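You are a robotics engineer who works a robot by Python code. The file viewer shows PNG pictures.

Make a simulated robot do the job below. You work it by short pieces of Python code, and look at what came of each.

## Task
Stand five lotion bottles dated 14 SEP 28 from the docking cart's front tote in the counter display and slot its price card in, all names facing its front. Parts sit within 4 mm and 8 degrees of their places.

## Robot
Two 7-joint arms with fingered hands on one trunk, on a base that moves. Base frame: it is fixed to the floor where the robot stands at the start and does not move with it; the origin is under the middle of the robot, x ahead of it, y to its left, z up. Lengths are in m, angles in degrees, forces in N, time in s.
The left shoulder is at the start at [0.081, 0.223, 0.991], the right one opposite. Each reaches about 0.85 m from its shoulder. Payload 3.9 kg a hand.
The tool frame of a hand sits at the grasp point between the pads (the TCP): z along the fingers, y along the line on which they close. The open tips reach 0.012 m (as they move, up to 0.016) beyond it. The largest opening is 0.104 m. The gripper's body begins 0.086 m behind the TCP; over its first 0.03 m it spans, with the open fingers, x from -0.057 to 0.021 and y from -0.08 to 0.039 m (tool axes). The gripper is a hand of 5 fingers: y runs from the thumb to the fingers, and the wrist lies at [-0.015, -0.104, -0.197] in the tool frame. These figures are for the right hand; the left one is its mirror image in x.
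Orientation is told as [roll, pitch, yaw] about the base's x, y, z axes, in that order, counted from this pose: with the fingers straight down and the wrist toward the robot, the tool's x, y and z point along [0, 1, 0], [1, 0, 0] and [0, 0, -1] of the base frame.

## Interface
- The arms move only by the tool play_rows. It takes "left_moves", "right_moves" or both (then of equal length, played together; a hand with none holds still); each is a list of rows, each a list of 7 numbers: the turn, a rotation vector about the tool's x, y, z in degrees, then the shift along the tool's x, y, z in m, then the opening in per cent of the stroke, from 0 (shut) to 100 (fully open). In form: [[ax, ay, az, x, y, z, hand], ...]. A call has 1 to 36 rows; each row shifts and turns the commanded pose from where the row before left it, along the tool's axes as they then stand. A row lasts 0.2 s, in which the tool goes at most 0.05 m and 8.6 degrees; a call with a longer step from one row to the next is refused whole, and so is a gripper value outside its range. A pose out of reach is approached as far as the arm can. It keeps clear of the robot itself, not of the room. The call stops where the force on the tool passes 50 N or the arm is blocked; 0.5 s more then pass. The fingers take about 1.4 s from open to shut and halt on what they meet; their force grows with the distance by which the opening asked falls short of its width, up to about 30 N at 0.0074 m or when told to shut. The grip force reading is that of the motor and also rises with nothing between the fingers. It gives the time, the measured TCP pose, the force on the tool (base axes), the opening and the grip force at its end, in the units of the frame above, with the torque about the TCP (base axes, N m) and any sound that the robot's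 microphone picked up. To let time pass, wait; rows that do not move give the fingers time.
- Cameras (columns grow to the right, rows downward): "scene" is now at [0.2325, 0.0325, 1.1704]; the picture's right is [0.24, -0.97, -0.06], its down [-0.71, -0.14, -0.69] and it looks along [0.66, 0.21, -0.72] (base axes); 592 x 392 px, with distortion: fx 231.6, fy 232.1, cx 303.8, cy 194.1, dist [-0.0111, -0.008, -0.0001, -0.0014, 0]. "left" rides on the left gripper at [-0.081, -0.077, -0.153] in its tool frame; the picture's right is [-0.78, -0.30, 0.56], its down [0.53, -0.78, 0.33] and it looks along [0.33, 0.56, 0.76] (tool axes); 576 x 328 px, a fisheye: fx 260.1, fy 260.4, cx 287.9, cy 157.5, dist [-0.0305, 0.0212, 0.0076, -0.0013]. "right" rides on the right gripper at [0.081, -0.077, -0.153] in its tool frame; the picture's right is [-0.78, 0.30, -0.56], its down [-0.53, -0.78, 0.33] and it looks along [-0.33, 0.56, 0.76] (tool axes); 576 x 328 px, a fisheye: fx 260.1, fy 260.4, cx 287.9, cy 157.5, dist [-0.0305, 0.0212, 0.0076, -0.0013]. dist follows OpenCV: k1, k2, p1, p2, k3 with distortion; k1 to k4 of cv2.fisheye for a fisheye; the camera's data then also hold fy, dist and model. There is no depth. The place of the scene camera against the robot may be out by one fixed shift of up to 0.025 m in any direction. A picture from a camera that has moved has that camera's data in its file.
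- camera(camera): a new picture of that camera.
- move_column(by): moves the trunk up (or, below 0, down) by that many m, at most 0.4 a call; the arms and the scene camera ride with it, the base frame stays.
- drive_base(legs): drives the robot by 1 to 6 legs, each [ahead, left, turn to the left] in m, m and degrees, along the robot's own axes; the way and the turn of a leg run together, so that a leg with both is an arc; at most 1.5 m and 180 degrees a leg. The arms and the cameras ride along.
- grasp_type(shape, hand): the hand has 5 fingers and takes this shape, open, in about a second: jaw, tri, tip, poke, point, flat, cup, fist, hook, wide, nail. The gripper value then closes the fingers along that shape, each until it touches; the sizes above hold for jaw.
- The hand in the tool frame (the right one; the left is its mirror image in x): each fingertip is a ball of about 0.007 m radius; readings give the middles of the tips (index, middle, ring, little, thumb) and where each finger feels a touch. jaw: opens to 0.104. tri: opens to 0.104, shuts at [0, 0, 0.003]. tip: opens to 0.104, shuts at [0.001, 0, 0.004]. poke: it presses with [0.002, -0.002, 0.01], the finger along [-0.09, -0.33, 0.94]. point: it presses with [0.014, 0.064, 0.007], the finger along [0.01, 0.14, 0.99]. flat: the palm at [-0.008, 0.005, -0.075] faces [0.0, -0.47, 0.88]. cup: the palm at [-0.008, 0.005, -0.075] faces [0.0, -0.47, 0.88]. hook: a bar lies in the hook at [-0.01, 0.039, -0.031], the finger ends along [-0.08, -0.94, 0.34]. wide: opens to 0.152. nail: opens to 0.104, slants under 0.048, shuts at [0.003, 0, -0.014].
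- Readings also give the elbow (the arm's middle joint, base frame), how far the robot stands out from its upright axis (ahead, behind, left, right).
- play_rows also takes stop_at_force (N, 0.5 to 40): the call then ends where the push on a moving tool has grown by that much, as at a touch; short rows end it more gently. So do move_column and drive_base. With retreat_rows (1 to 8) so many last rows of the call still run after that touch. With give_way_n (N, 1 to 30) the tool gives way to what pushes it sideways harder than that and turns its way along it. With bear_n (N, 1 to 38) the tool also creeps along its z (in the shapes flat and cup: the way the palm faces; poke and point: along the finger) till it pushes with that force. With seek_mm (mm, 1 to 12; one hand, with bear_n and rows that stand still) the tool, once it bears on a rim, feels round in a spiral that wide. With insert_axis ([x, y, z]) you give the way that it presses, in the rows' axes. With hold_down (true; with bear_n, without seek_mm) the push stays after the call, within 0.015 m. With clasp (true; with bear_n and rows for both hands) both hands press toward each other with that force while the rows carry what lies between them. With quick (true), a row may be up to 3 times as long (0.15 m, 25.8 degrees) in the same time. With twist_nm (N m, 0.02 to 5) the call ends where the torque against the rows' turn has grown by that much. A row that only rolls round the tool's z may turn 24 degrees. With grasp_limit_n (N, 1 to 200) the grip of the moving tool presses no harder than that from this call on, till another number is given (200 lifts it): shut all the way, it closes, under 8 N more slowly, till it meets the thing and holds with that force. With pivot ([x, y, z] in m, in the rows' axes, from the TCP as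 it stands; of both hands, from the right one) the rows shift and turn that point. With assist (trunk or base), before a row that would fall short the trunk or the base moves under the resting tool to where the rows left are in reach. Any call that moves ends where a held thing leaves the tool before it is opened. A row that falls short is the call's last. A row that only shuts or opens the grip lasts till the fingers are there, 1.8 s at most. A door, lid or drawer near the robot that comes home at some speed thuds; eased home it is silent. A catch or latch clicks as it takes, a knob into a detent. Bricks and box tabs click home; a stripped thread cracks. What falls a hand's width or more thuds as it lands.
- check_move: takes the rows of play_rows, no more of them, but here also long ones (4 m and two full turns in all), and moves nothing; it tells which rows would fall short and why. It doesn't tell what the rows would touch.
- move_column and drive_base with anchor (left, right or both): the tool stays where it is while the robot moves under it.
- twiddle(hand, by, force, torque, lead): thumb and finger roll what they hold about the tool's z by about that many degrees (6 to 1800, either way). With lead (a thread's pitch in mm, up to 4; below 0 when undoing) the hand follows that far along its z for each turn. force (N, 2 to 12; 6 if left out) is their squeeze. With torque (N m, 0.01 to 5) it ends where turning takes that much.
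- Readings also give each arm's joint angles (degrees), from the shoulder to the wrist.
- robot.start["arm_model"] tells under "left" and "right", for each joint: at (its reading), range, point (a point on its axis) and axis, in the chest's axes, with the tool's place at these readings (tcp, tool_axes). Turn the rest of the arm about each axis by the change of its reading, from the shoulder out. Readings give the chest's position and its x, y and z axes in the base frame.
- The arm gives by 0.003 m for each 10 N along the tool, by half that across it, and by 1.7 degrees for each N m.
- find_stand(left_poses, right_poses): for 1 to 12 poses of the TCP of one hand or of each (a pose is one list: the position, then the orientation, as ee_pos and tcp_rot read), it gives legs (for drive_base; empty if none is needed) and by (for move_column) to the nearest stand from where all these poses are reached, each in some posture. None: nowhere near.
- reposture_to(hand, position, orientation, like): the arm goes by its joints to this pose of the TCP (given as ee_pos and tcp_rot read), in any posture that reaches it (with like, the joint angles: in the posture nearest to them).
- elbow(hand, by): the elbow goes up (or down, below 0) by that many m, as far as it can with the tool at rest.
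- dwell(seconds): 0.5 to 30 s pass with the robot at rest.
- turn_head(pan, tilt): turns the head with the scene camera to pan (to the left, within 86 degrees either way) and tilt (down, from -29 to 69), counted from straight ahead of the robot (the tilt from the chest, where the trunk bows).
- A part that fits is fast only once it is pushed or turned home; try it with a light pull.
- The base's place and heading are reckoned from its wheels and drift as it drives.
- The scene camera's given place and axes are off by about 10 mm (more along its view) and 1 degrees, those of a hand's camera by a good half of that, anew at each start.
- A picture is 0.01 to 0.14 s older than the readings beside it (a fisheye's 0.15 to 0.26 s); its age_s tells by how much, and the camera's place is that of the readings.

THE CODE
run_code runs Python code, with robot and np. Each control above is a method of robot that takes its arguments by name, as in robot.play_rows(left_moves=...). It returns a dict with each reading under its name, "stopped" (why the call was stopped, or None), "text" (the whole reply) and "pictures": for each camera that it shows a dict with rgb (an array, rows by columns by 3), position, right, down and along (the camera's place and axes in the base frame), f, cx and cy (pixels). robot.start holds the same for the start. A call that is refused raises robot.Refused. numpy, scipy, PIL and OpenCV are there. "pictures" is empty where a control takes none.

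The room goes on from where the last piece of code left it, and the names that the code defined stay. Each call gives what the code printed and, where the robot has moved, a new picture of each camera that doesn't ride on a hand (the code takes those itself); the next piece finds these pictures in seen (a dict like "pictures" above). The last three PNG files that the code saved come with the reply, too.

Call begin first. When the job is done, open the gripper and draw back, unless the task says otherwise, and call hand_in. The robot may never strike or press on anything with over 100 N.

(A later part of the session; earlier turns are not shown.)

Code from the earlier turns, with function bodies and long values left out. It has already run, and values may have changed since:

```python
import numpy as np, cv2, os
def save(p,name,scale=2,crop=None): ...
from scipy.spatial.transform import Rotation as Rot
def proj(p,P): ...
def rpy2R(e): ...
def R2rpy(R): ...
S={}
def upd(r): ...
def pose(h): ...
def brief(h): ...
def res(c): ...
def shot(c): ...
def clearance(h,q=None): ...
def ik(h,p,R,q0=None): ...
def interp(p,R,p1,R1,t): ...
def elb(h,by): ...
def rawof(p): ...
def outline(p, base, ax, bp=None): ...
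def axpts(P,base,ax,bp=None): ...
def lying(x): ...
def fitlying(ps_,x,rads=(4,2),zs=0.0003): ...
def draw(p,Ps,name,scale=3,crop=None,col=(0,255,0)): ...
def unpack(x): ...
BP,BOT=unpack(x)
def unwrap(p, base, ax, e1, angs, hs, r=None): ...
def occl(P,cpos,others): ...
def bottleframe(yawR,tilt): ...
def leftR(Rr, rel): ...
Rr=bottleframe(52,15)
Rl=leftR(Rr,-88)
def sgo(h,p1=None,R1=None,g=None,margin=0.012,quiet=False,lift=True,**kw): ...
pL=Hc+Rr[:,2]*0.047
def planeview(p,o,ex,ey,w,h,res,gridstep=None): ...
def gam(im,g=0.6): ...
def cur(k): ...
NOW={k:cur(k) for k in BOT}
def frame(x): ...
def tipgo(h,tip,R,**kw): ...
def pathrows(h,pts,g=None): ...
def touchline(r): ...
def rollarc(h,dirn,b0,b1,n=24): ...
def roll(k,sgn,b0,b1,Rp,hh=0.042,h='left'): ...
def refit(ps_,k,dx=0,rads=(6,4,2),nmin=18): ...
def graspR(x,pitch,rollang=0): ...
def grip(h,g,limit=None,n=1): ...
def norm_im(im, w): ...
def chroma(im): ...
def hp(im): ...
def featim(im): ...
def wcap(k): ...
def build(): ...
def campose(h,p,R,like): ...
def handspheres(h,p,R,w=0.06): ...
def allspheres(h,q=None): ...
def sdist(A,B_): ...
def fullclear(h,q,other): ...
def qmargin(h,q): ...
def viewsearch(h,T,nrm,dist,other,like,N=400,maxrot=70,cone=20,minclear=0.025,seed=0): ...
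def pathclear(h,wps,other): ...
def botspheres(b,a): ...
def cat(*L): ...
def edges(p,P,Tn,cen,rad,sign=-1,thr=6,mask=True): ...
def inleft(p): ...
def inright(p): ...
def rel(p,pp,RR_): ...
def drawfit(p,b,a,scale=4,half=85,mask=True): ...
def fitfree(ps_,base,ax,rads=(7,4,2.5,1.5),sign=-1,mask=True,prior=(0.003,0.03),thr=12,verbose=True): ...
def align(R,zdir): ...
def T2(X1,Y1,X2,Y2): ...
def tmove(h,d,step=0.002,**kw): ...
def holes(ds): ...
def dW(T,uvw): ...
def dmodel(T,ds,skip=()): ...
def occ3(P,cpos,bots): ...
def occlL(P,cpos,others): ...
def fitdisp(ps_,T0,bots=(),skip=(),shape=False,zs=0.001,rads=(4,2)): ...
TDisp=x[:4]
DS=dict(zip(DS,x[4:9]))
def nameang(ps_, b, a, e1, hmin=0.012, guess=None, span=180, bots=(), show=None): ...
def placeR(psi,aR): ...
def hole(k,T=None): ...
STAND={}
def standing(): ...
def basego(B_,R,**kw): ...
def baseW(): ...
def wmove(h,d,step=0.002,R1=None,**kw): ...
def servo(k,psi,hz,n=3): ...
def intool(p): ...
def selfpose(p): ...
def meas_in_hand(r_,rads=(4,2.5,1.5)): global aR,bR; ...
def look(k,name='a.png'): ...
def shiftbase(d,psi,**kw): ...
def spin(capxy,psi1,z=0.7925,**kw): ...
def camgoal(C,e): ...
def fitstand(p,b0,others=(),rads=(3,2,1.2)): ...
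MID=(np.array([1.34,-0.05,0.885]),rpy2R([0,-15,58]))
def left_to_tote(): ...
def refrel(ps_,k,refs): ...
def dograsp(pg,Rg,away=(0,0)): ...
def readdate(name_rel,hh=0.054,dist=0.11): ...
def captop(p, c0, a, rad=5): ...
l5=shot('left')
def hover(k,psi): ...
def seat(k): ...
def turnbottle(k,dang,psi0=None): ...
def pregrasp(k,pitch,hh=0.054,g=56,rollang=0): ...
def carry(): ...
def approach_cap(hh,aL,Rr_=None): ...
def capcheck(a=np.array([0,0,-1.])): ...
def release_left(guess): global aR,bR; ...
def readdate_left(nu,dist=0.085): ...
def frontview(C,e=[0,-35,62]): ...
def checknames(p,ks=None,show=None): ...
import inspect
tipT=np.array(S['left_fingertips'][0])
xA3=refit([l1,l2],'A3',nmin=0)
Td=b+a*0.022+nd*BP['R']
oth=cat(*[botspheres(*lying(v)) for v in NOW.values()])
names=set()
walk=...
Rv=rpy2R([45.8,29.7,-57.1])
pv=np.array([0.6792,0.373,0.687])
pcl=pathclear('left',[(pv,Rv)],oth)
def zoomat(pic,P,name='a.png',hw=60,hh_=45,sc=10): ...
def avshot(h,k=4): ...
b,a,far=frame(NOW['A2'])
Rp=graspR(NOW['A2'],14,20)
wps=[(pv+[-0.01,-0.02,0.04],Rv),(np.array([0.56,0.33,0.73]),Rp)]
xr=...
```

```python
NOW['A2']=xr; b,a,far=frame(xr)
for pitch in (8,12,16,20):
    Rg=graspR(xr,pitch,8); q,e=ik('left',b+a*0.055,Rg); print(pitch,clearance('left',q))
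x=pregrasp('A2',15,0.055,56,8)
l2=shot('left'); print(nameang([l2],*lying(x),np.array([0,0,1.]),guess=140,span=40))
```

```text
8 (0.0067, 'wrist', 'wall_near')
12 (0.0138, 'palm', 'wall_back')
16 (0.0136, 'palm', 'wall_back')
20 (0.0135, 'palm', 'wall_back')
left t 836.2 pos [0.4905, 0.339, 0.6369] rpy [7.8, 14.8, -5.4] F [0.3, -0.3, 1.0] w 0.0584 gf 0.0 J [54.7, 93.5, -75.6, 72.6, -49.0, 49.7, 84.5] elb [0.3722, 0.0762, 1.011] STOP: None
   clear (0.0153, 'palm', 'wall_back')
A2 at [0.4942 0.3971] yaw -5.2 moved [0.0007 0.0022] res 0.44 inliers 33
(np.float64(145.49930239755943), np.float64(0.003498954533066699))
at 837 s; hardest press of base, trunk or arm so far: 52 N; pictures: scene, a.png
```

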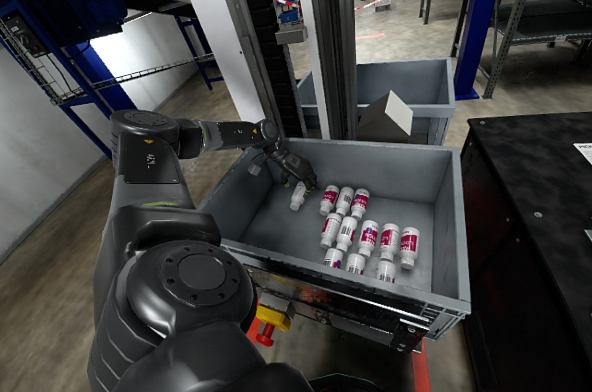

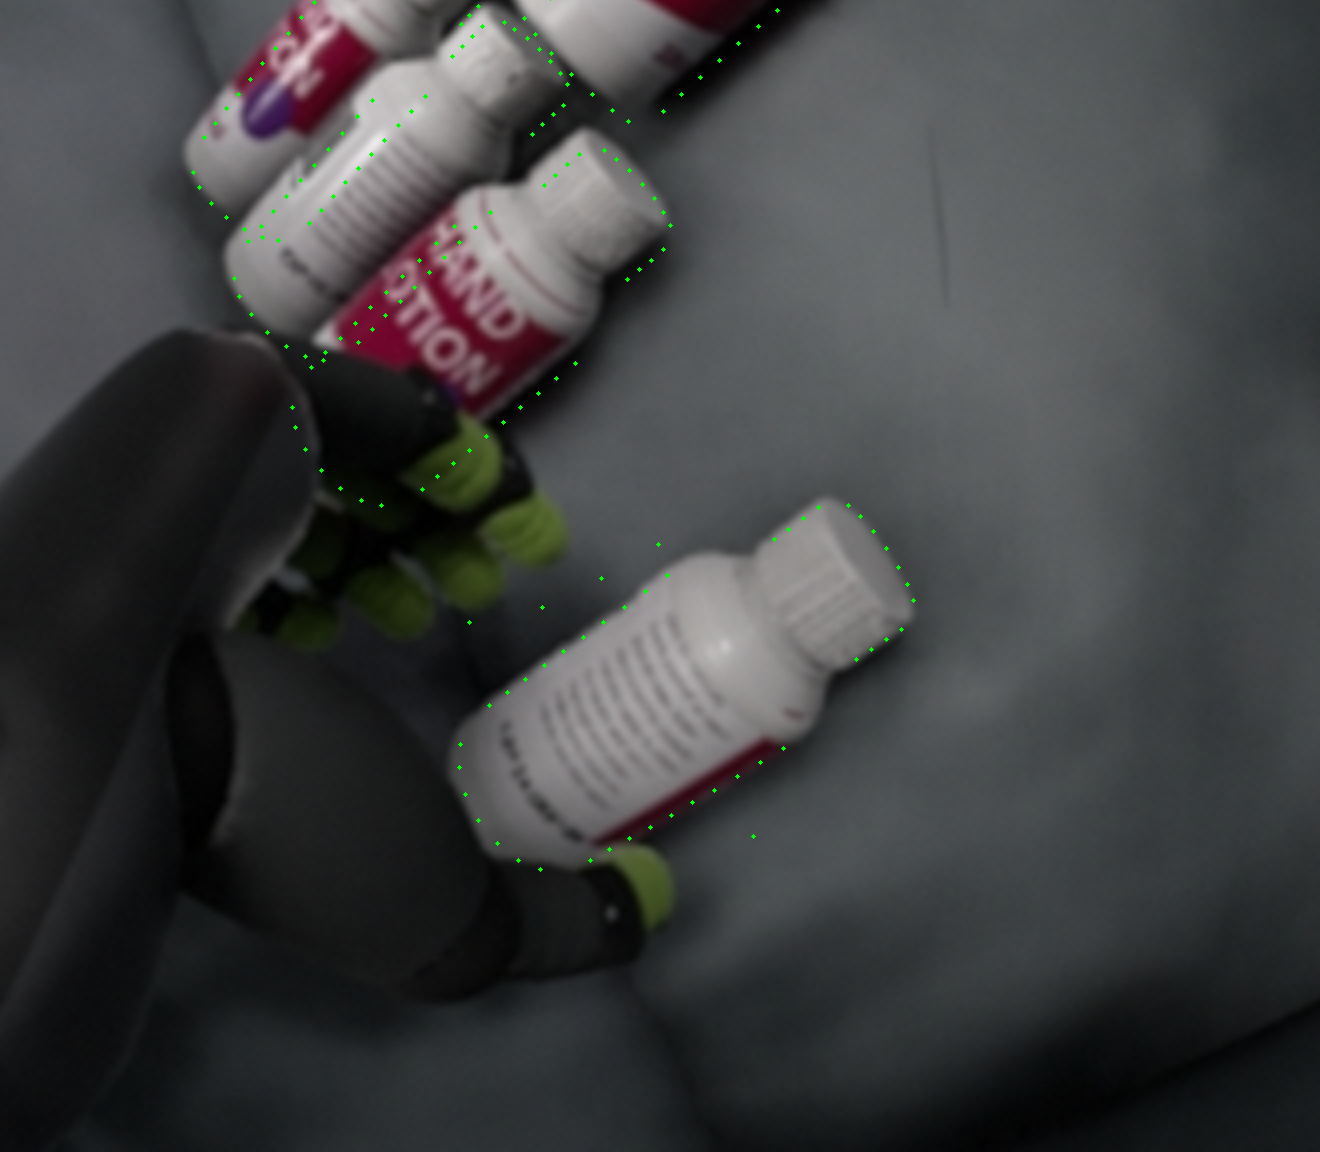

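```python
NOW['A2']=x; Rg=graspR(x,15,8); b,a,far=frame(x); pg=b+a*0.055-Rg[:,2]*0.002+[0,0,0.001]
tips=pg+np.array(S['left_fingertips'])@Rg.T; print(tips[:,2].min()-0.007, 'floor', x[3]-0.0228)
dograsp(pg,Rg,(0.0,0))
```

```text
0.5696013710277587 floor 0.5652931809048771
left t 839.2 pos [0.4914, 0.3428, 0.5907] rpy [7.7, 15.0, -4.8] F [-0.3, 0.4, 0.8] w 0.0584 gf 0.1 J [51.8, 87.7, -77.5, 65.9, -45.0, 46.7, 79.5] elb [0.3872, 0.093, 0.9818] STOP: None
   clear (0.0103, 'palm', 'wall_back')
[]
left t 840.9 pos [0.4913, 0.3424, 0.5908] rpy [7.8, 15.0, -4.8] F [0.2, 0.5, 0.9] w 0.0386 gf 13.9 J [51.8, 87.8, -77.5, 66.2, -44.9, 46.5, 79.5] elb [0.3872, 0.093, 0.9818] STOP: None
['left_touch: [[-0.0059, 0.0223, 0.0031], [0.0108, 0.0209, 0.0048], [0.0268, 0.019, 0.0024], -, [-0.0013, -0.0239, 0.0015]]']
left t 842.7 pos [0.4906, 0.343, 0.6207] rpy [7.7, 14.9, -4.8] F [-0.2, 0.1, -1.5] w 0.0377 gf 14.0 J [53.1, 91.2, -75.6, 69.8, -47.7, 48.7, 82.9] elb [0.3816, 0.0834, 0.9979] STOP: None
['left_touch: [[-0.0061, 0.0207, 0.0036], [0.0094, 0.0206, 0.0053], [0.0273, 0.0194, 0.0019], -, [0.0014, -0.0237, 0.003]]']
at 843 s; hardest press of base, trunk or arm so far: 52 N; pictures: scene, b.png
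```

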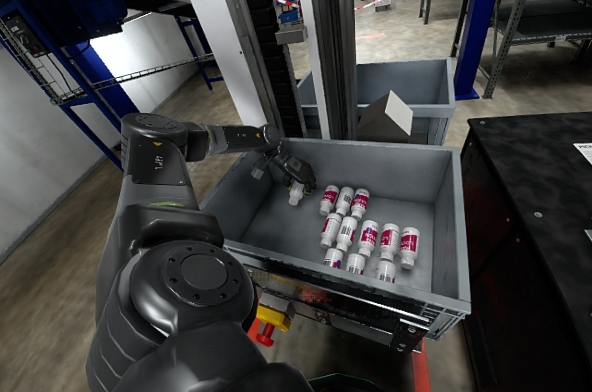

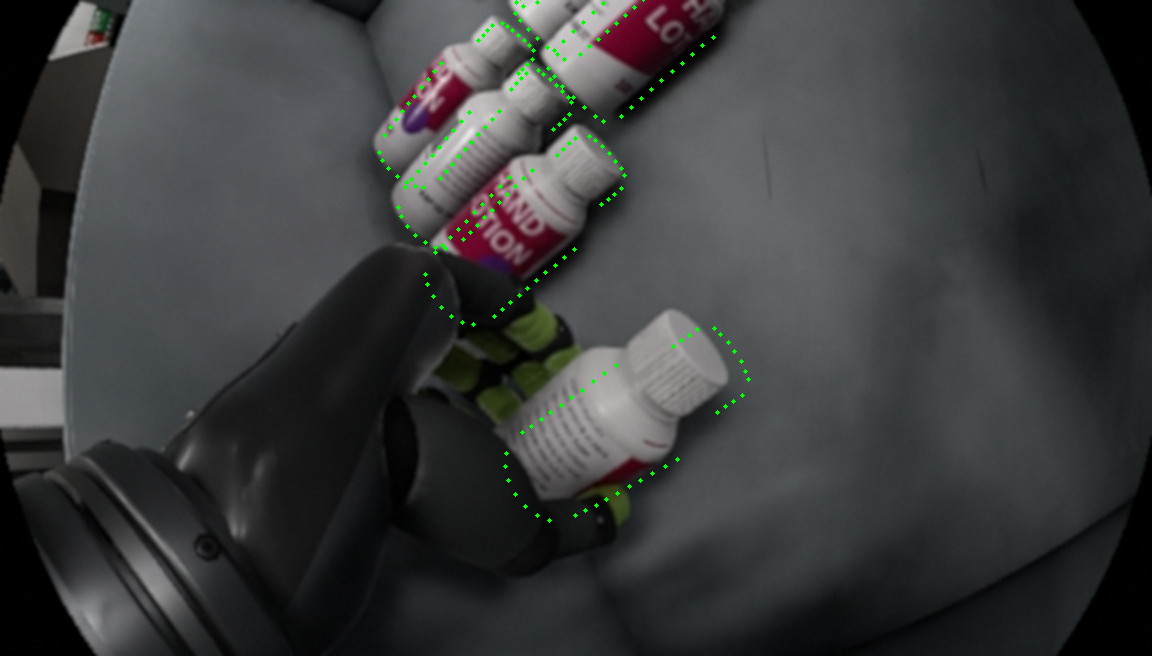

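```python
NOW.pop('A2'); carry()
sgo('right',[1.24,-0.06,0.97],[0,-15,55],quiet=True)
sgo('left',pL,Rl); sgo('right',[1.15,-0.05,1.02],Rr); ct=approach_cap(0.055,[-0.988,0.07,-0.139])
```

```text
left t 859.9 pos [1.0833, 0.0585, 0.9876] rpy [-90.5, -14.8, 54.0] F [-0.2, -0.2, -0.4] w 0.0387 gf 14.1 J [70.8, 49.1, -61.6, 117.8, -9.6, -15.3, 157.6] elb [0.5715, 0.1539, 0.8916] STOP: None
   clear (0.0955, 'upper', 'wall_front')
['left_touch: [[-0.0075, 0.0215, 0.0011], [0.0103, 0.0206, 0.0044], [0.0265, 0.0188, 0.0014], -, [0.0006, -0.0245, 0.0013]]']
left t 863.2 pos [1.0813, 0.04, 0.9215] rpy [-90.4, -15.0, 54.4] F [-1.2, -0.8, -1.4] w 0.0382 gf 14.2 J [58.2, 46.0, -59.6, 117.0, -32.7, -14.4, 169.8] elb [0.571, 0.1299, 0.8459] STOP: None
   clear (0.0409, 'wrist', 'wall_far')
right t 864.2 pos [1.1493, -0.0482, 1.0208] rpy [-0.2, -15.1, 51.9] F [0.0, 0.9, 0.0] w 0.0396 gf 0.0 J [125.6, 39.5, -80.7, 118.1, 66.5, -87.7, 72.9] elb [1.2371, -0.4188, 1.1166] STOP: None
   clear (0.2478, 'upper', 'cart2')
  cap fit [-0.0002 -0.0039] 9 0.27
cap top in tool [0.0069 0.0033 0.0183]
right t 869.4 pos [1.0688, 0.039, 0.9661] rpy [-8.0, -11.0, 51.7] F [0.3, 0.2, -0.2] w 0.0488 gf 0.1 J [126.3, 14.0, -89.4, 104.7, 64.5, -93.2, 82.1] elb [1.1777, -0.2891, 1.1296] STOP: None
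  cap fit [-0.0008  0.0006] 10 0.31
cap top in tool [ 0.0008  0.0011 -0.006 ]
at 869 s; hardest press of base, trunk or arm so far: 52 N; pictures: scene, a.png
```

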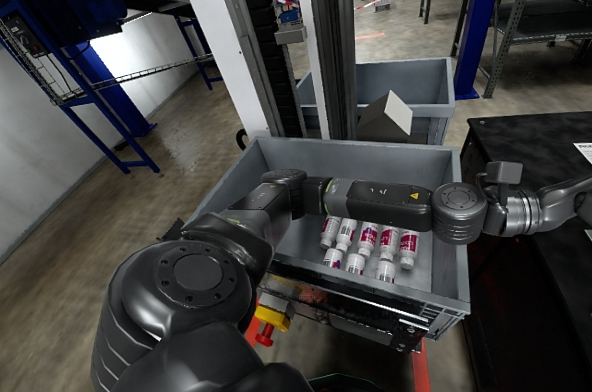

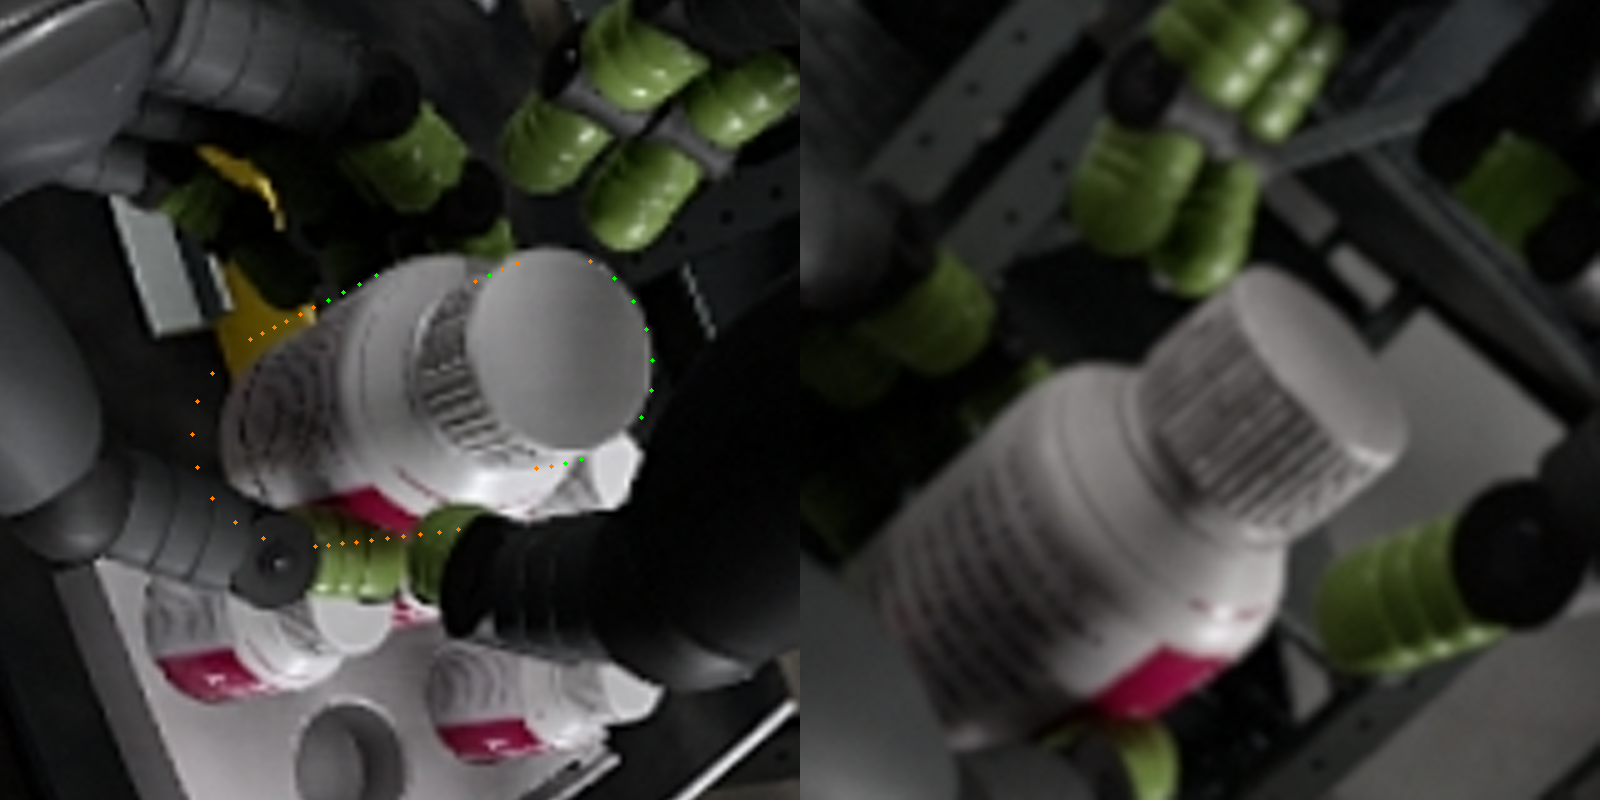

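```python
r=upd(robot.elbow(hand='left',by=0.07)); brief('left'); print(r['stopped'],touchline(r),clearance('left'))
p,R=pose('right'); pl_,Rl_=pose('left'); ct=capcheck(R.T@Rl_@np.array([-0.988,0.07,-0.139]))
```

```text
left t 869.9 pos [1.0811, 0.0398, 0.9209] rpy [-90.6, -14.9, 54.4] F [-0.5, -0.9, -0.9] w 0.0382 gf 14.3 J [57.6, 45.8, -58.8, 117.1, -30.8, -14.2, 167.6] elb [0.5719, 0.1291, 0.8412] STOP: None
None ['left_touch: [[-0.0057, 0.0206, 0.0028], [0.0109, 0.0205, 0.0038], [0.0269, 0.0191, 0.0017], -, [0.0007, -0.0234, 0.0026]]'] (0.0417, 'wrist', 'wall_far')
  cap fit [-0.0007  0.001 ] 11 0.22
cap top in tool [ 0.0004  0.001  -0.006 ]
at 870 s; hardest press of base, trunk or arm so far: 52 N; pictures: scene, a.png
```

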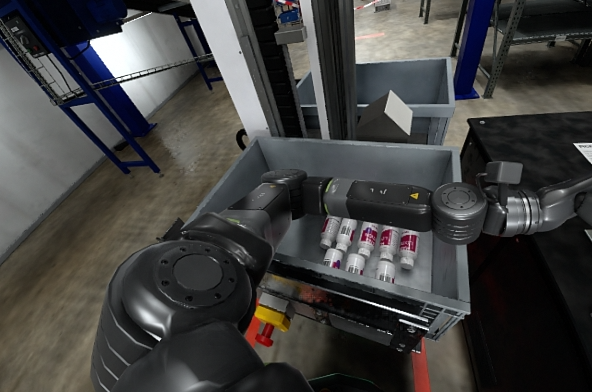

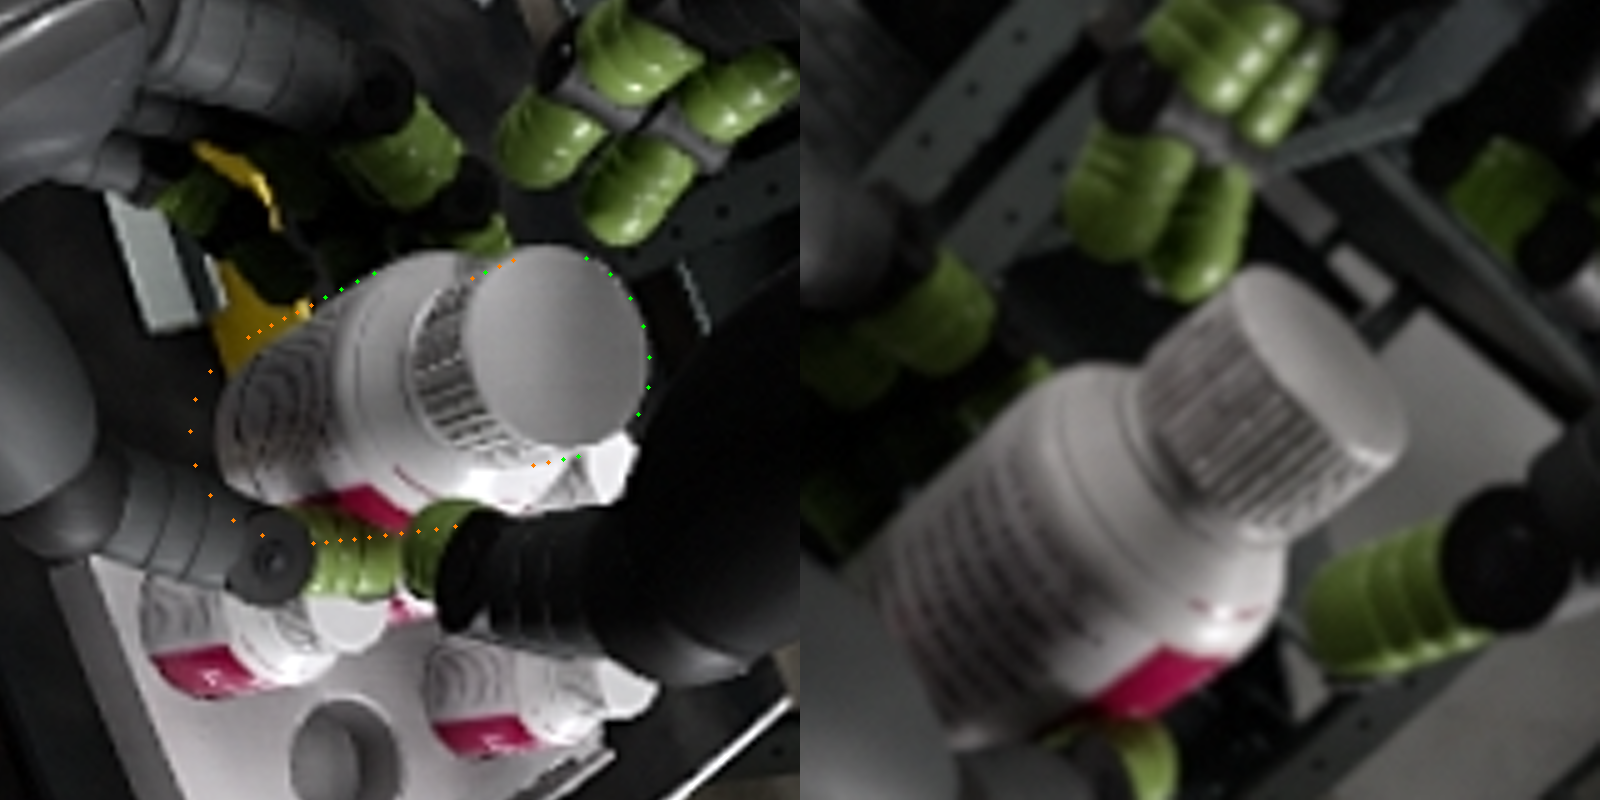

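```python
grip('right',0,15,n=5)
assert 'right_touch' in S['text']
grip('left',68,n=2); upd(robot.dwell(seconds=0.5))
assert 'right_touch' in S['text']
pl_,Rl_=pose('left'); wmove('right',Rl_[:,2]*0.06,step=0.01,quiet=True)
r6=shot('right'); bR,aR=np.array([0.001,0.,0.097]),np.array([0,0,-1.]); meas_in_hand(r6,(6,4,2.5,1.5))
guess=(145.5+15-88-181)%360
nu,c2=nameang([intool(r6)],bR,aR,np.array([0,1.,0]),guess=guess,span=30,show='b.png')
print('nu',nu,c2,guess,'yaw needed',(-85.7-nu+180)%360-180); save(r6,'a.png',2)
```

```text
right t 872.2 pos [1.0692, 0.0395, 0.9659] rpy [-8.0, -11.0, 51.7] F [-0.6, 0.5, 0.3] w 0.0216 gf 13.5 J [126.3, 14.0, -89.5, 104.6, 64.5, -93.1, 82.0] elb [1.1777, -0.2891, 1.1296] STOP: None
['left_touch: [[-0.0064, 0.021, 0.0024], [0.0107, 0.0211, 0.0044], [0.0267, 0.0188, 0.0021], -, [0.0014, -0.0232, 0.0019]]', 'right_touch: [[0.0072, 0.0113, 0.0039], [-0.0069, 0.012, 0.0045], -, -, [0.0, -0.0181, 0.0023]]']
left t 874.5 pos [1.0817, 0.0407, 0.9215] rpy [-90.5, -15.0, 54.5] F [-0.2, -0.7, -0.6] w 0.0714 gf 0.0 J [57.9, 45.8, -59.0, 117.2, -30.6, -14.4, 167.5] elb [0.5691, 0.1298, 0.8404] STOP: None
['right_touch: [[0.0068, 0.0114, 0.0042], [-0.0068, 0.0113, 0.0039], -, -, [0.001, -0.0175, 0.0026]]']
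fit shift [ 0.002  -0.0004 -0.0011] tilt [ 1.7181 -0.2753] inl 29 of 29
  in hand base [0.0006 0.0009 0.0974] cap [ 0.0034 -0.0002 -0.    ] tilt [ 1.6141 -0.6476]
nu -121.82707569583786 0.011015114037181526 251.5 yaw needed 36.127075695837846
at 877 s; hardest press of base, trunk or arm so far: 52 N; pictures: scene, b.png, a.png
```

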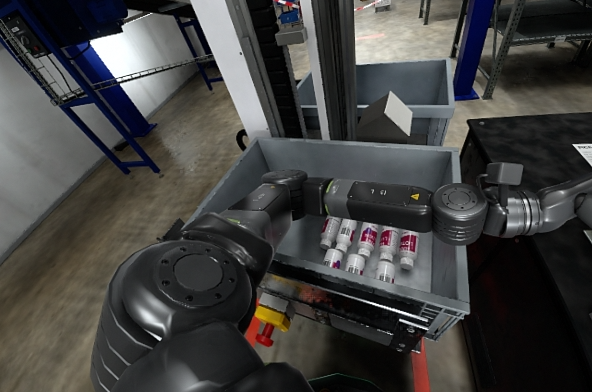

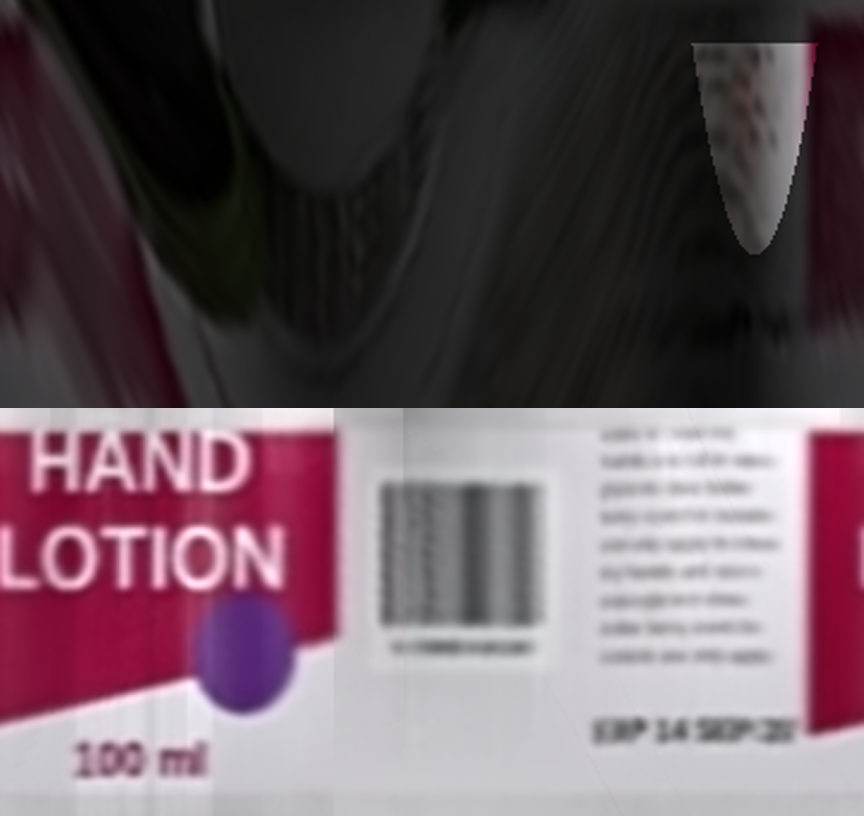

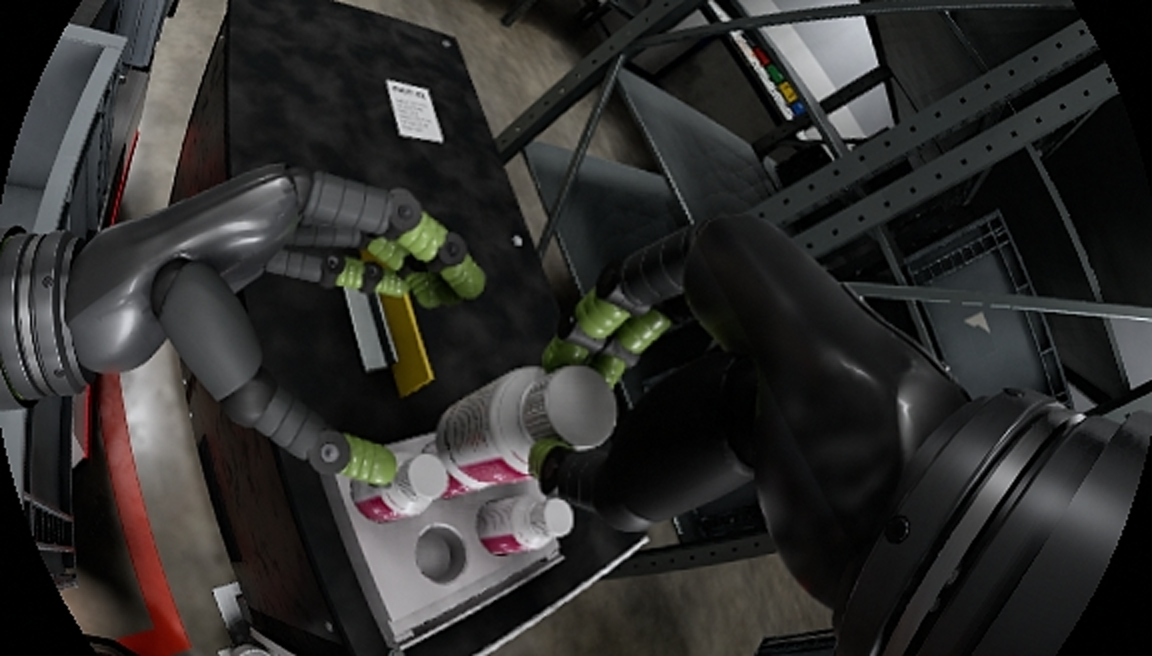

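```python
p,R=pose('right'); sgo('right',[1.20,-0.07,1.0],placeR(45,aR))
p,R=pose('left'); sgo('left',p+[0,0.02,0.07],R,step=0.02)
sgo('left',[0.96,0.13,1.0],Rl,step=0.02)
r=upd(robot.elbow(hand='left',by=0.05)); brief('left')
```

```text
right t 877.9 pos [1.2011, -0.0692, 0.9971] rpy [1.6, 0.5, 45.2] F [0.5, -0.1, -0.9] w 0.0224 gf 15.2 J [124.8, 42.1, -82.8, 105.8, 78.9, -89.8, 64.9] elb [1.2416, -0.4313, 1.1037] STOP: None
   clear (0.2444, 'upper', 'cart2')
left t 880.0 pos [1.0841, 0.0597, 0.9897] rpy [-90.4, -14.8, 54.5] F [-0.8, -0.5, 0.9] w 0.0714 gf 0.1 J [70.1, 48.9, -60.6, 118.1, -7.6, -15.8, 155.3] elb [0.5738, 0.1525, 0.8909] STOP: None
   clear (0.0942, 'upper', 'wall_front')
left t 882.6 pos [0.9595, 0.1294, 1.0021] rpy [-90.6, -15.2, 54.0] F [-0.1, 0.9, 0.1] w 0.0714 gf 0.1 J [50.3, 70.9, -38.1, 120.5, 5.5, 5.3, 150.5] elb [0.4471, 0.1189, 0.9215] STOP: None
   clear (0.0992, 'upper', 'wall_front')
left t 884.1 pos [0.9595, 0.1296, 1.0023] rpy [-90.8, -15.3, 54.2] F [-1.0, -0.5, -0.9] w 0.0714 gf 0.0 J [74.2, 76.2, -66.6, 120.4, 64.1, 11.2, 96.0] elb [0.4415, 0.1299, 0.9666] STOP: None
at 884 s; hardest press of base, trunk or arm so far: 52 N; pictures: scene
```

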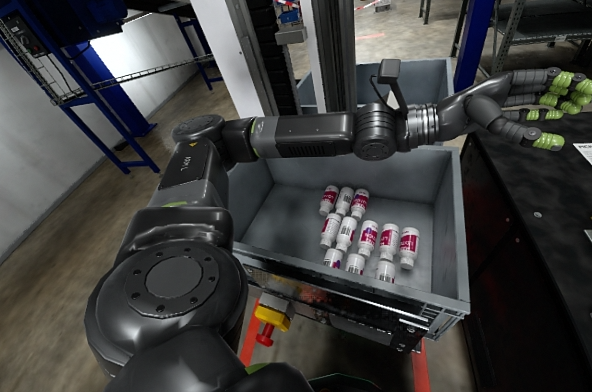

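```python
sgo('right',[1.13,-0.02,1.06],placeR(45,aR))
res_=readdate_left(nu)
print(type(res_))
```

```text
right t 885.6 pos [1.1331, -0.0214, 1.0625] rpy [1.5, 0.6, 45.1] F [0.2, -0.2, -1.5] w 0.0225 gf 14.4 J [132.1, 27.0, -80.3, 95.1, 83.9, -96.2, 69.1] elb [1.2071, -0.36, 1.1552] STOP: None
   clear (0.2595, 'upper', 'cart2')
0.72 [ 1.2162 -0.0108  0.9215] [-94.73   -19.9274  57.5657] 0.028 [ 71.  22. -75.  95. 122.  26.  11.] 0.014726278817500413
0.77 [1.207  0.0137 0.9145] [-87.8753 -19.151   63.5646] 0.035 [ 81.  26. -86. 100. 140.  39.  -0.] -0.0831
0.8 [1.2011 0.0108 0.9102] [-86.0653 -14.7681  65.3279] 0.032 [ 84.  27. -90. 104. 149.  45.  -3.] -0.0772
0.85 [1.2103 0.0182 0.9105] [-95.0512  -8.1727  68.4565] 0.04 [ 78.  24. -85. 100. 143.  45.   7.] 0.021896117813088752
<class 'list'>
at 886 s; hardest press of base, trunk or arm so far: 52 N; pictures: scene
```

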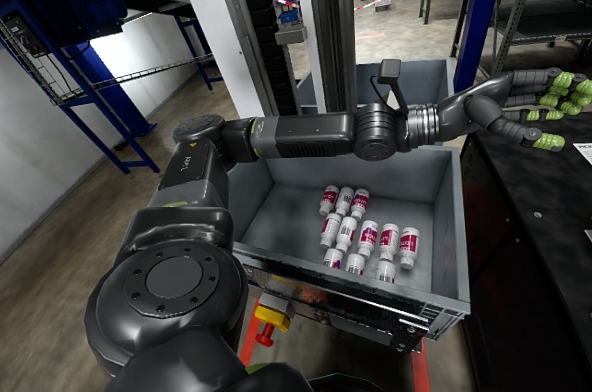

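```python
b0,a0=baseW(); p,R=pose('right'); nd=Rot.from_rotvec(a0*np.radians(nu-129+10)).apply(R[:,1]); Td=b0+a0*0.022+nd*BP['R']
oth=cat(allspheres('right'),botspheres(b0,a0)); done=False
for dist in (0.10,0.115):
    res_=viewsearch('left',Td,nd,dist,oth,l5,maxrot=60,cone=25,minclear=0.03)
    for c,pv,Rv,cl,q in res_:
        for w in ([-0.10,0.08,0.01],[-0.06,0.10,0.02],[-0.12,0.12,0.03]):
            wps=[(pv+w,Rv),(pv,Rv)]; pc=pathclear('left',wps,oth); print(dist,round(c,2),pv,R2rpy(Rv),round(cl,3),w,pc)
            if pc>0.028: done=True; break
        if done: break
    if done: break
if done:
    for p,R in wps: sgo('left',p,R)
    upd(robot.dwell(seconds=0.5)); av=avshot('left',3); save(av,'b.png',2); zoomat(av,Td,hw=70,hh_=40,sc=8)
```

```text
0.1 0.71 [1.1929 0.0056 0.9124] [-88.5209 -18.0973  61.198 ] 0.037 [-0.1, 0.08, 0.01] 0.03722015851692309
left t 888.8 pos [1.0916, 0.0866, 0.9207] rpy [-88.7, -18.3, 61.3] F [-0.5, -0.5, 0.2] w 0.0714 gf 0.0 J [77.6, 50.1, -81.8, 113.2, 128.8, 27.4, 14.7] elb [0.5755, 0.1627, 0.9108] STOP: None
   clear (0.0435, 'wrist', 'wall_far')
left t 892.1 pos [1.1929, 0.0042, 0.9105] rpy [-88.4, -18.1, 61.2] F [1.0, -0.6, 0.8] w 0.0714 gf 0.1 J [81.1, 28.5, -87.0, 104.2, 140.3, 38.4, 1.1] elb [0.6981, 0.1407, 0.8931] STOP: None
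   clear (0.0523, 'fore', 'wall_far')
at 893 s; hardest press of base, trunk or arm so far: 52 N; pictures: scene, b.png, a.png
```

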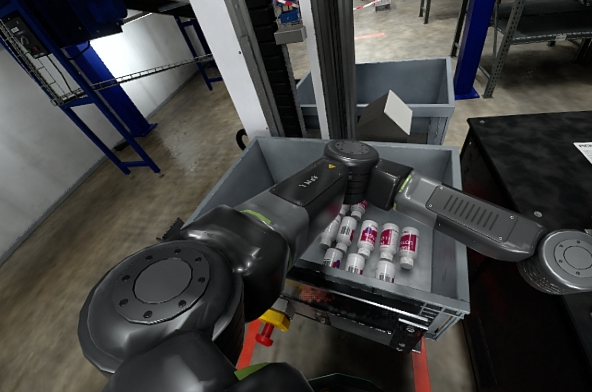

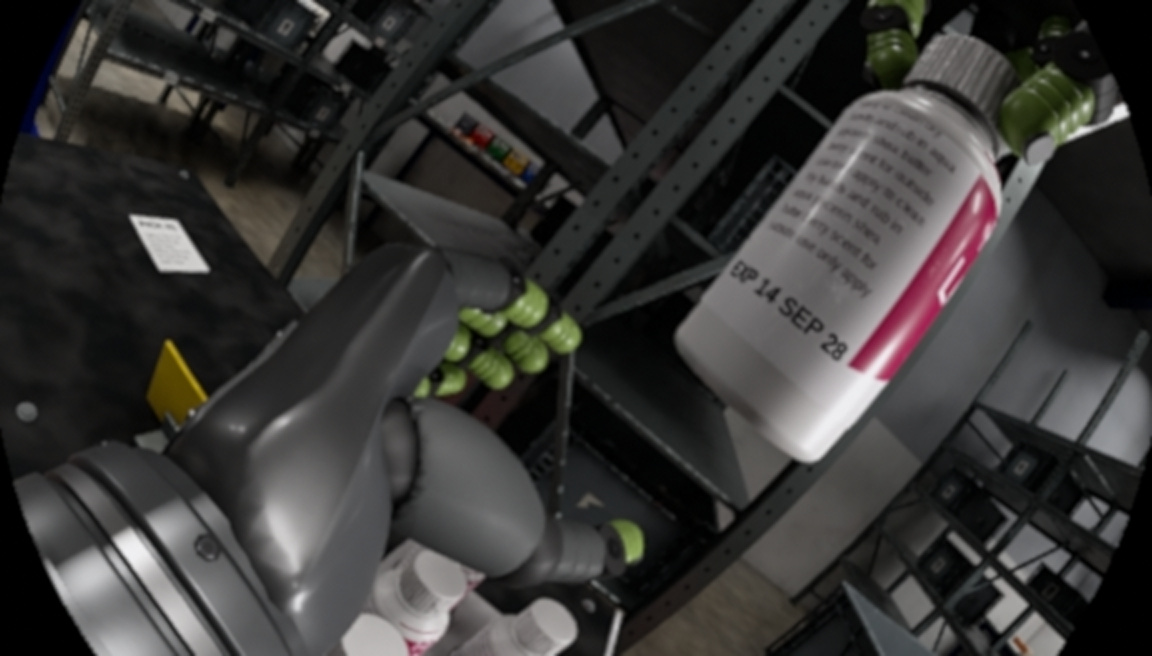

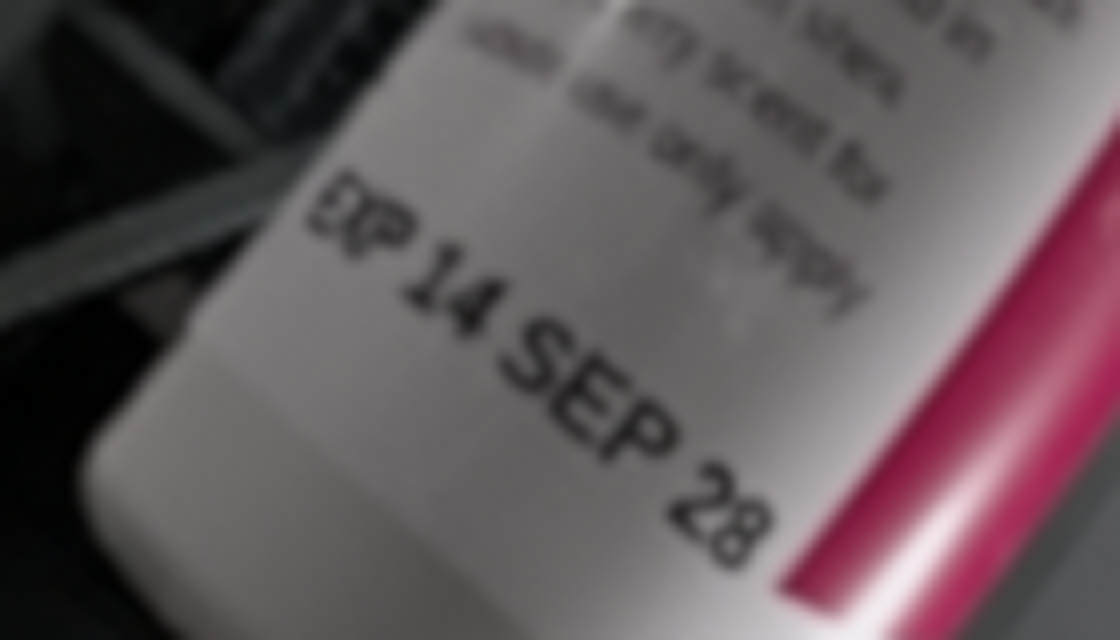

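```python
sgo('left',wps[0][0]+[0,0,0.01],wps[0][1],quiet=True); sgo('left',[0.96,0.15,0.99],Rl)
p,R=pose('right'); sgo('right',[1.16,-0.06,0.98],placeR(33,aR))
hover('h4',33)
```

```text
left t 902.0 pos [0.96, 0.1492, 0.99] rpy [-90.5, -14.7, 54.4] F [-0.1, -0.5, -0.1] w 0.0714 gf 0.0 J [41.7, 65.3, -26.7, 116.7, 141.3, -10.4, 11.0] elb [0.4538, 0.112, 0.8863] STOP: None
   clear (0.067, 'upper', 'wall_front')
right t 903.3 pos [1.1599, -0.0611, 0.9797] rpy [1.6, 0.9, 32.8] F [-0.4, 0.2, -1.9] w 0.0211 gf 15.2 J [128.4, 35.4, -87.7, 109.1, 78.8, -95.5, 85.5] elb [1.2302, -0.397, 1.1274] STOP: None
   clear (0.2504, 'upper', 'cart2')
fit shift [-0.0011 -0.0007 -0.0037] tilt [ 1.8078 -0.8845] inl 23 of 24
  in hand base [-0.0044  0.002   0.0979] cap [0.0017 0.0006 0.0006] tilt [ 3.6154 -0.8286]
disp [1.216  0.0097 0.7167] 4.32 [] n 35 res 0.23
  offset [-0.0018  0.0023] height 0.0292 tilt [-1.3353  1.3116]
fit shift [ 0.004  -0.0016 -0.0063] tilt [-2.0117  0.6361] inl 28 of 30
  in hand base [-0.0014  0.0027  0.0988] cap [0.0013 0.0022 0.0013] tilt [ 1.5713 -0.3195]
disp [1.2175 0.0095 0.7167] 4.31 [] n 21 res 0.03
  offset [ 0.0016 -0.0013] height 0.0074 tilt [ 1.6288 -1.1614]
fit shift [ 0.003  -0.003  -0.0075] tilt [ 0.1421 -0.2008] inl 25 of 28
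  in hand base [-0.0019  0.0027  0.0989] cap [0.0012 0.0023 0.0015] tilt [ 1.7968 -0.2214]
disp [1.2166 0.0096 0.7167] 4.31 [] n 21 res 0.0
  offset [0.0006 0.0001] height 0.0034 tilt [ 0.2693 -0.0344]
at 913 s; hardest press of base, trunk or arm so far: 52 N; pictures: scene, a.png
```

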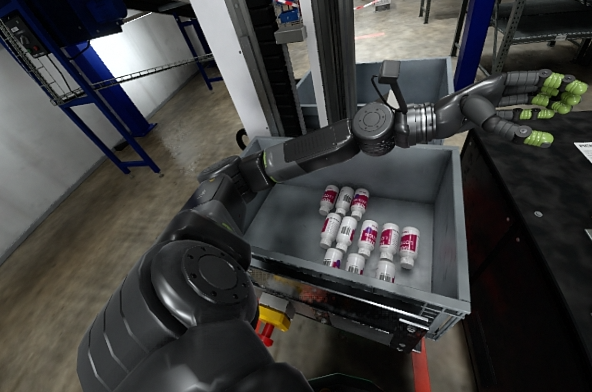

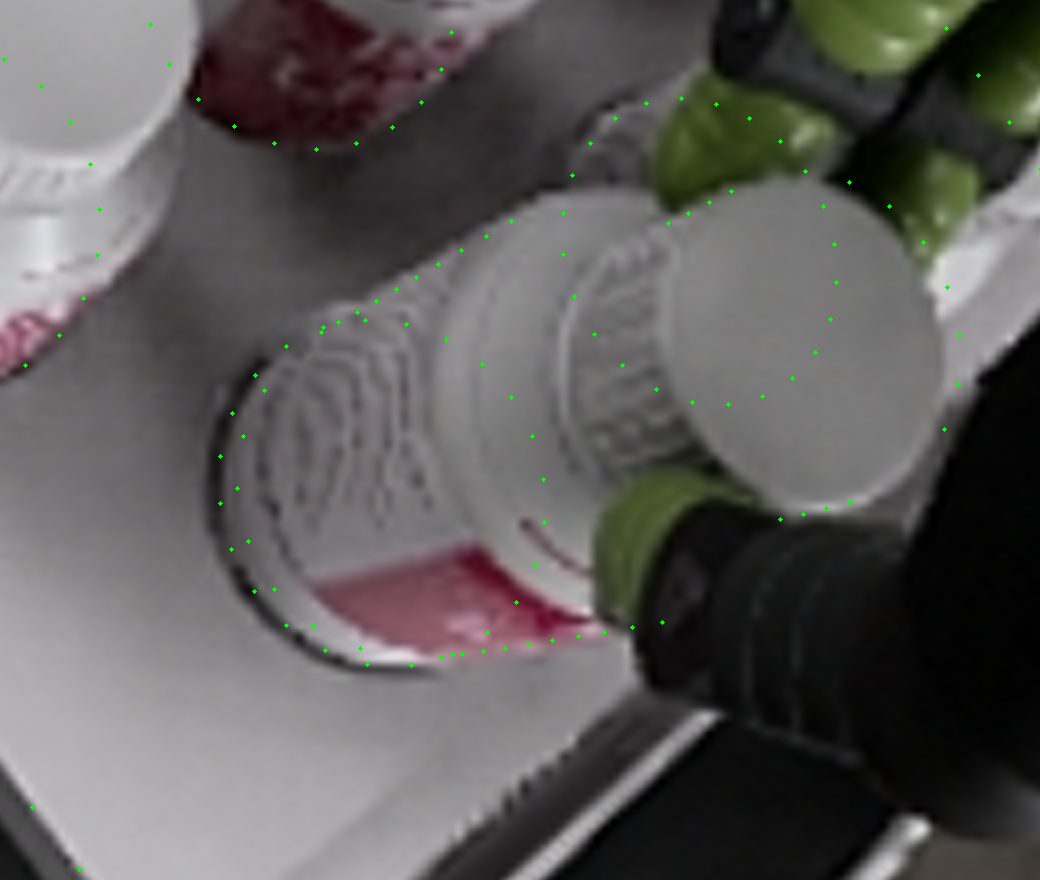

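```python
seat('h4')
sgo('right',*MID,quiet=True)
pic=frontview([1.17,-0.21,0.91],[0,-45,66])
out=checknames(pic,['h4','h5']); save(pic,'a.png',2)
```

```text
right t 920.5 pos [1.1892, -0.0598, 0.7866] rpy [2.0, 0.4, 33.3] F [0.5, -0.3, -0.5] w 0.0222 gf 15.3 J [108.9, 39.7, -99.8, 115.5, 54.0, -81.3, 94.5] elb [1.2541, -0.402, 1.0253] STOP: stopped in row 35 (right hand): the force on the tool changed by as much as was asked; the commanded pose now lies on the row's line, as far along as the tool got
sank 0.0324 [0.37, -0.28, -0.1] ['right_touch: [[0.0068, 0.0117, 0.0045], [-0.0079, 0.0104, 0.0031], -, -, [-0.0002, -0.0169, 0.0027]]']
cap [ 1.1866 -0.0608] [ 1.1889 -0.0592  0.7167]
right t 923.0 pos [1.1891, -0.0598, 0.7862] rpy [2.0, 0.5, 33.3] F [-0.3, 0.7, 1.2] w 0.041 gf 0.0 J [108.8, 39.7, -99.8, 115.5, 53.9, -81.3, 94.5] elb [1.2541, -0.402, 1.0253] STOP: None
[]
tcp [ 1.3156 -0.0923  0.8517] path clear 0.020136537173343245
disp [1.217  0.0092 0.7178] 5.7 [] n 13 res 0.24
h4 off well centre mm [-0.2  6.9 -6.8] edges 17 0.31 NAME ANGLE -18.9 cost 0.765
h5 off well centre mm [  6.3  11.7 -11.5] edges 17 0.17 NAME ANGLE -16.5 cost 0.806
at 930 s; hardest press of base, trunk or arm so far: 52 N; pictures: scene, c.png, a.png
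```

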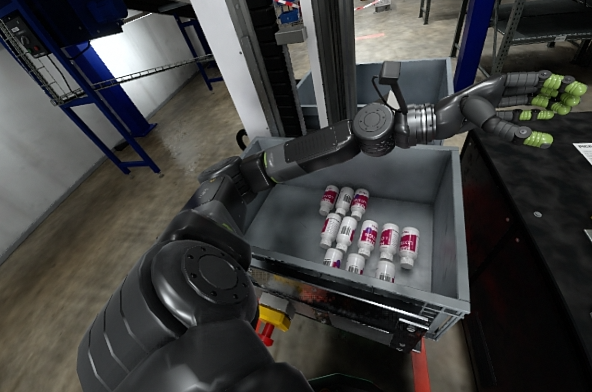

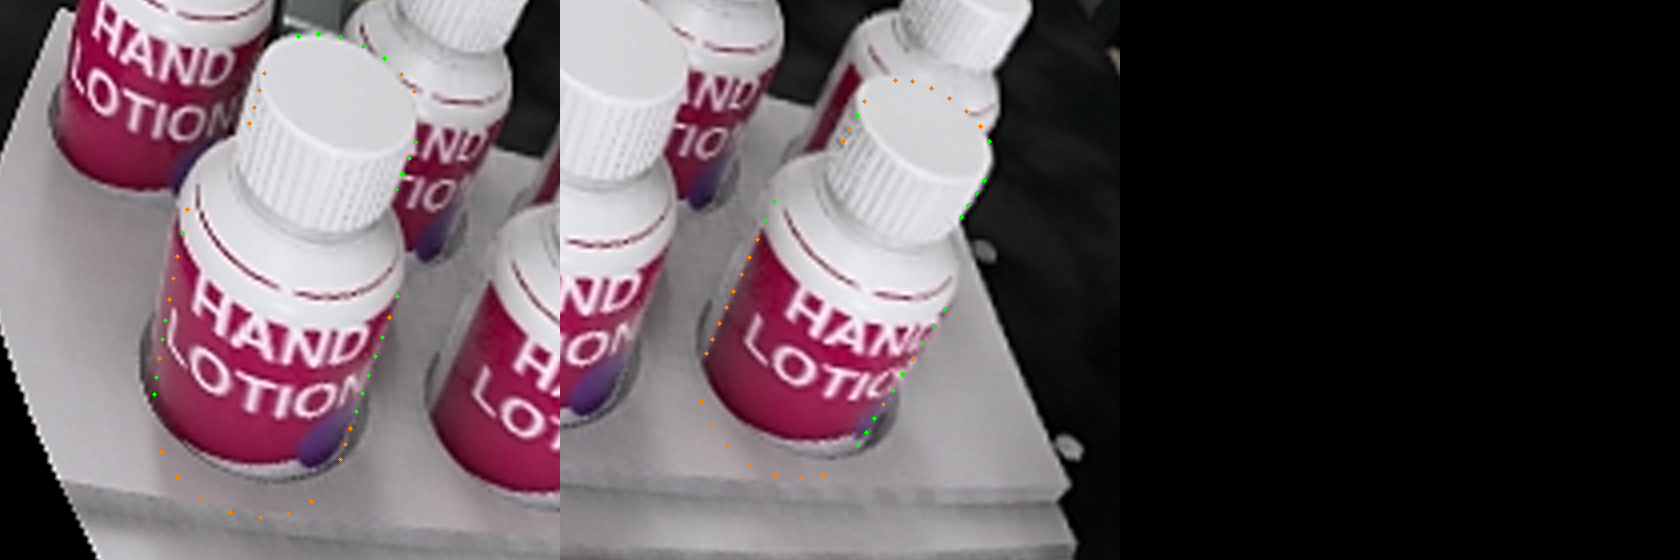

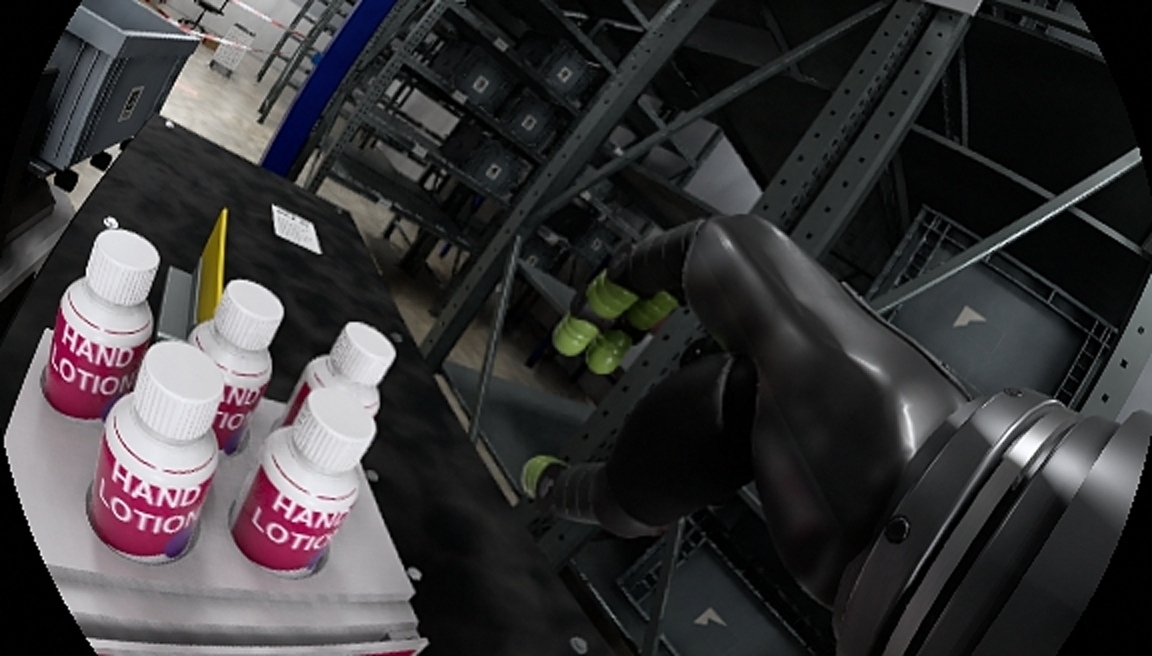

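```python
print(DS)
draw(pic,[dmodel(TDisp,DS)[0]]+[outline(pic,v,np.array([0,0,1.]))[0] for v in STAND.values()],'a.png',5,(0,100,230,328))
```

```text
{'pu': np.float64(0.0652400197198999), 'pv': np.float64(0.06521805636527851), 'rh': np.float64(0.024042088780133003), 'vb': np.float64(0.03432806377335423), 'uw': np.float64(0.09866597808141124)}
at 930 s; hardest press of base, trunk or arm so far: 52 N; pictures: a.png
```

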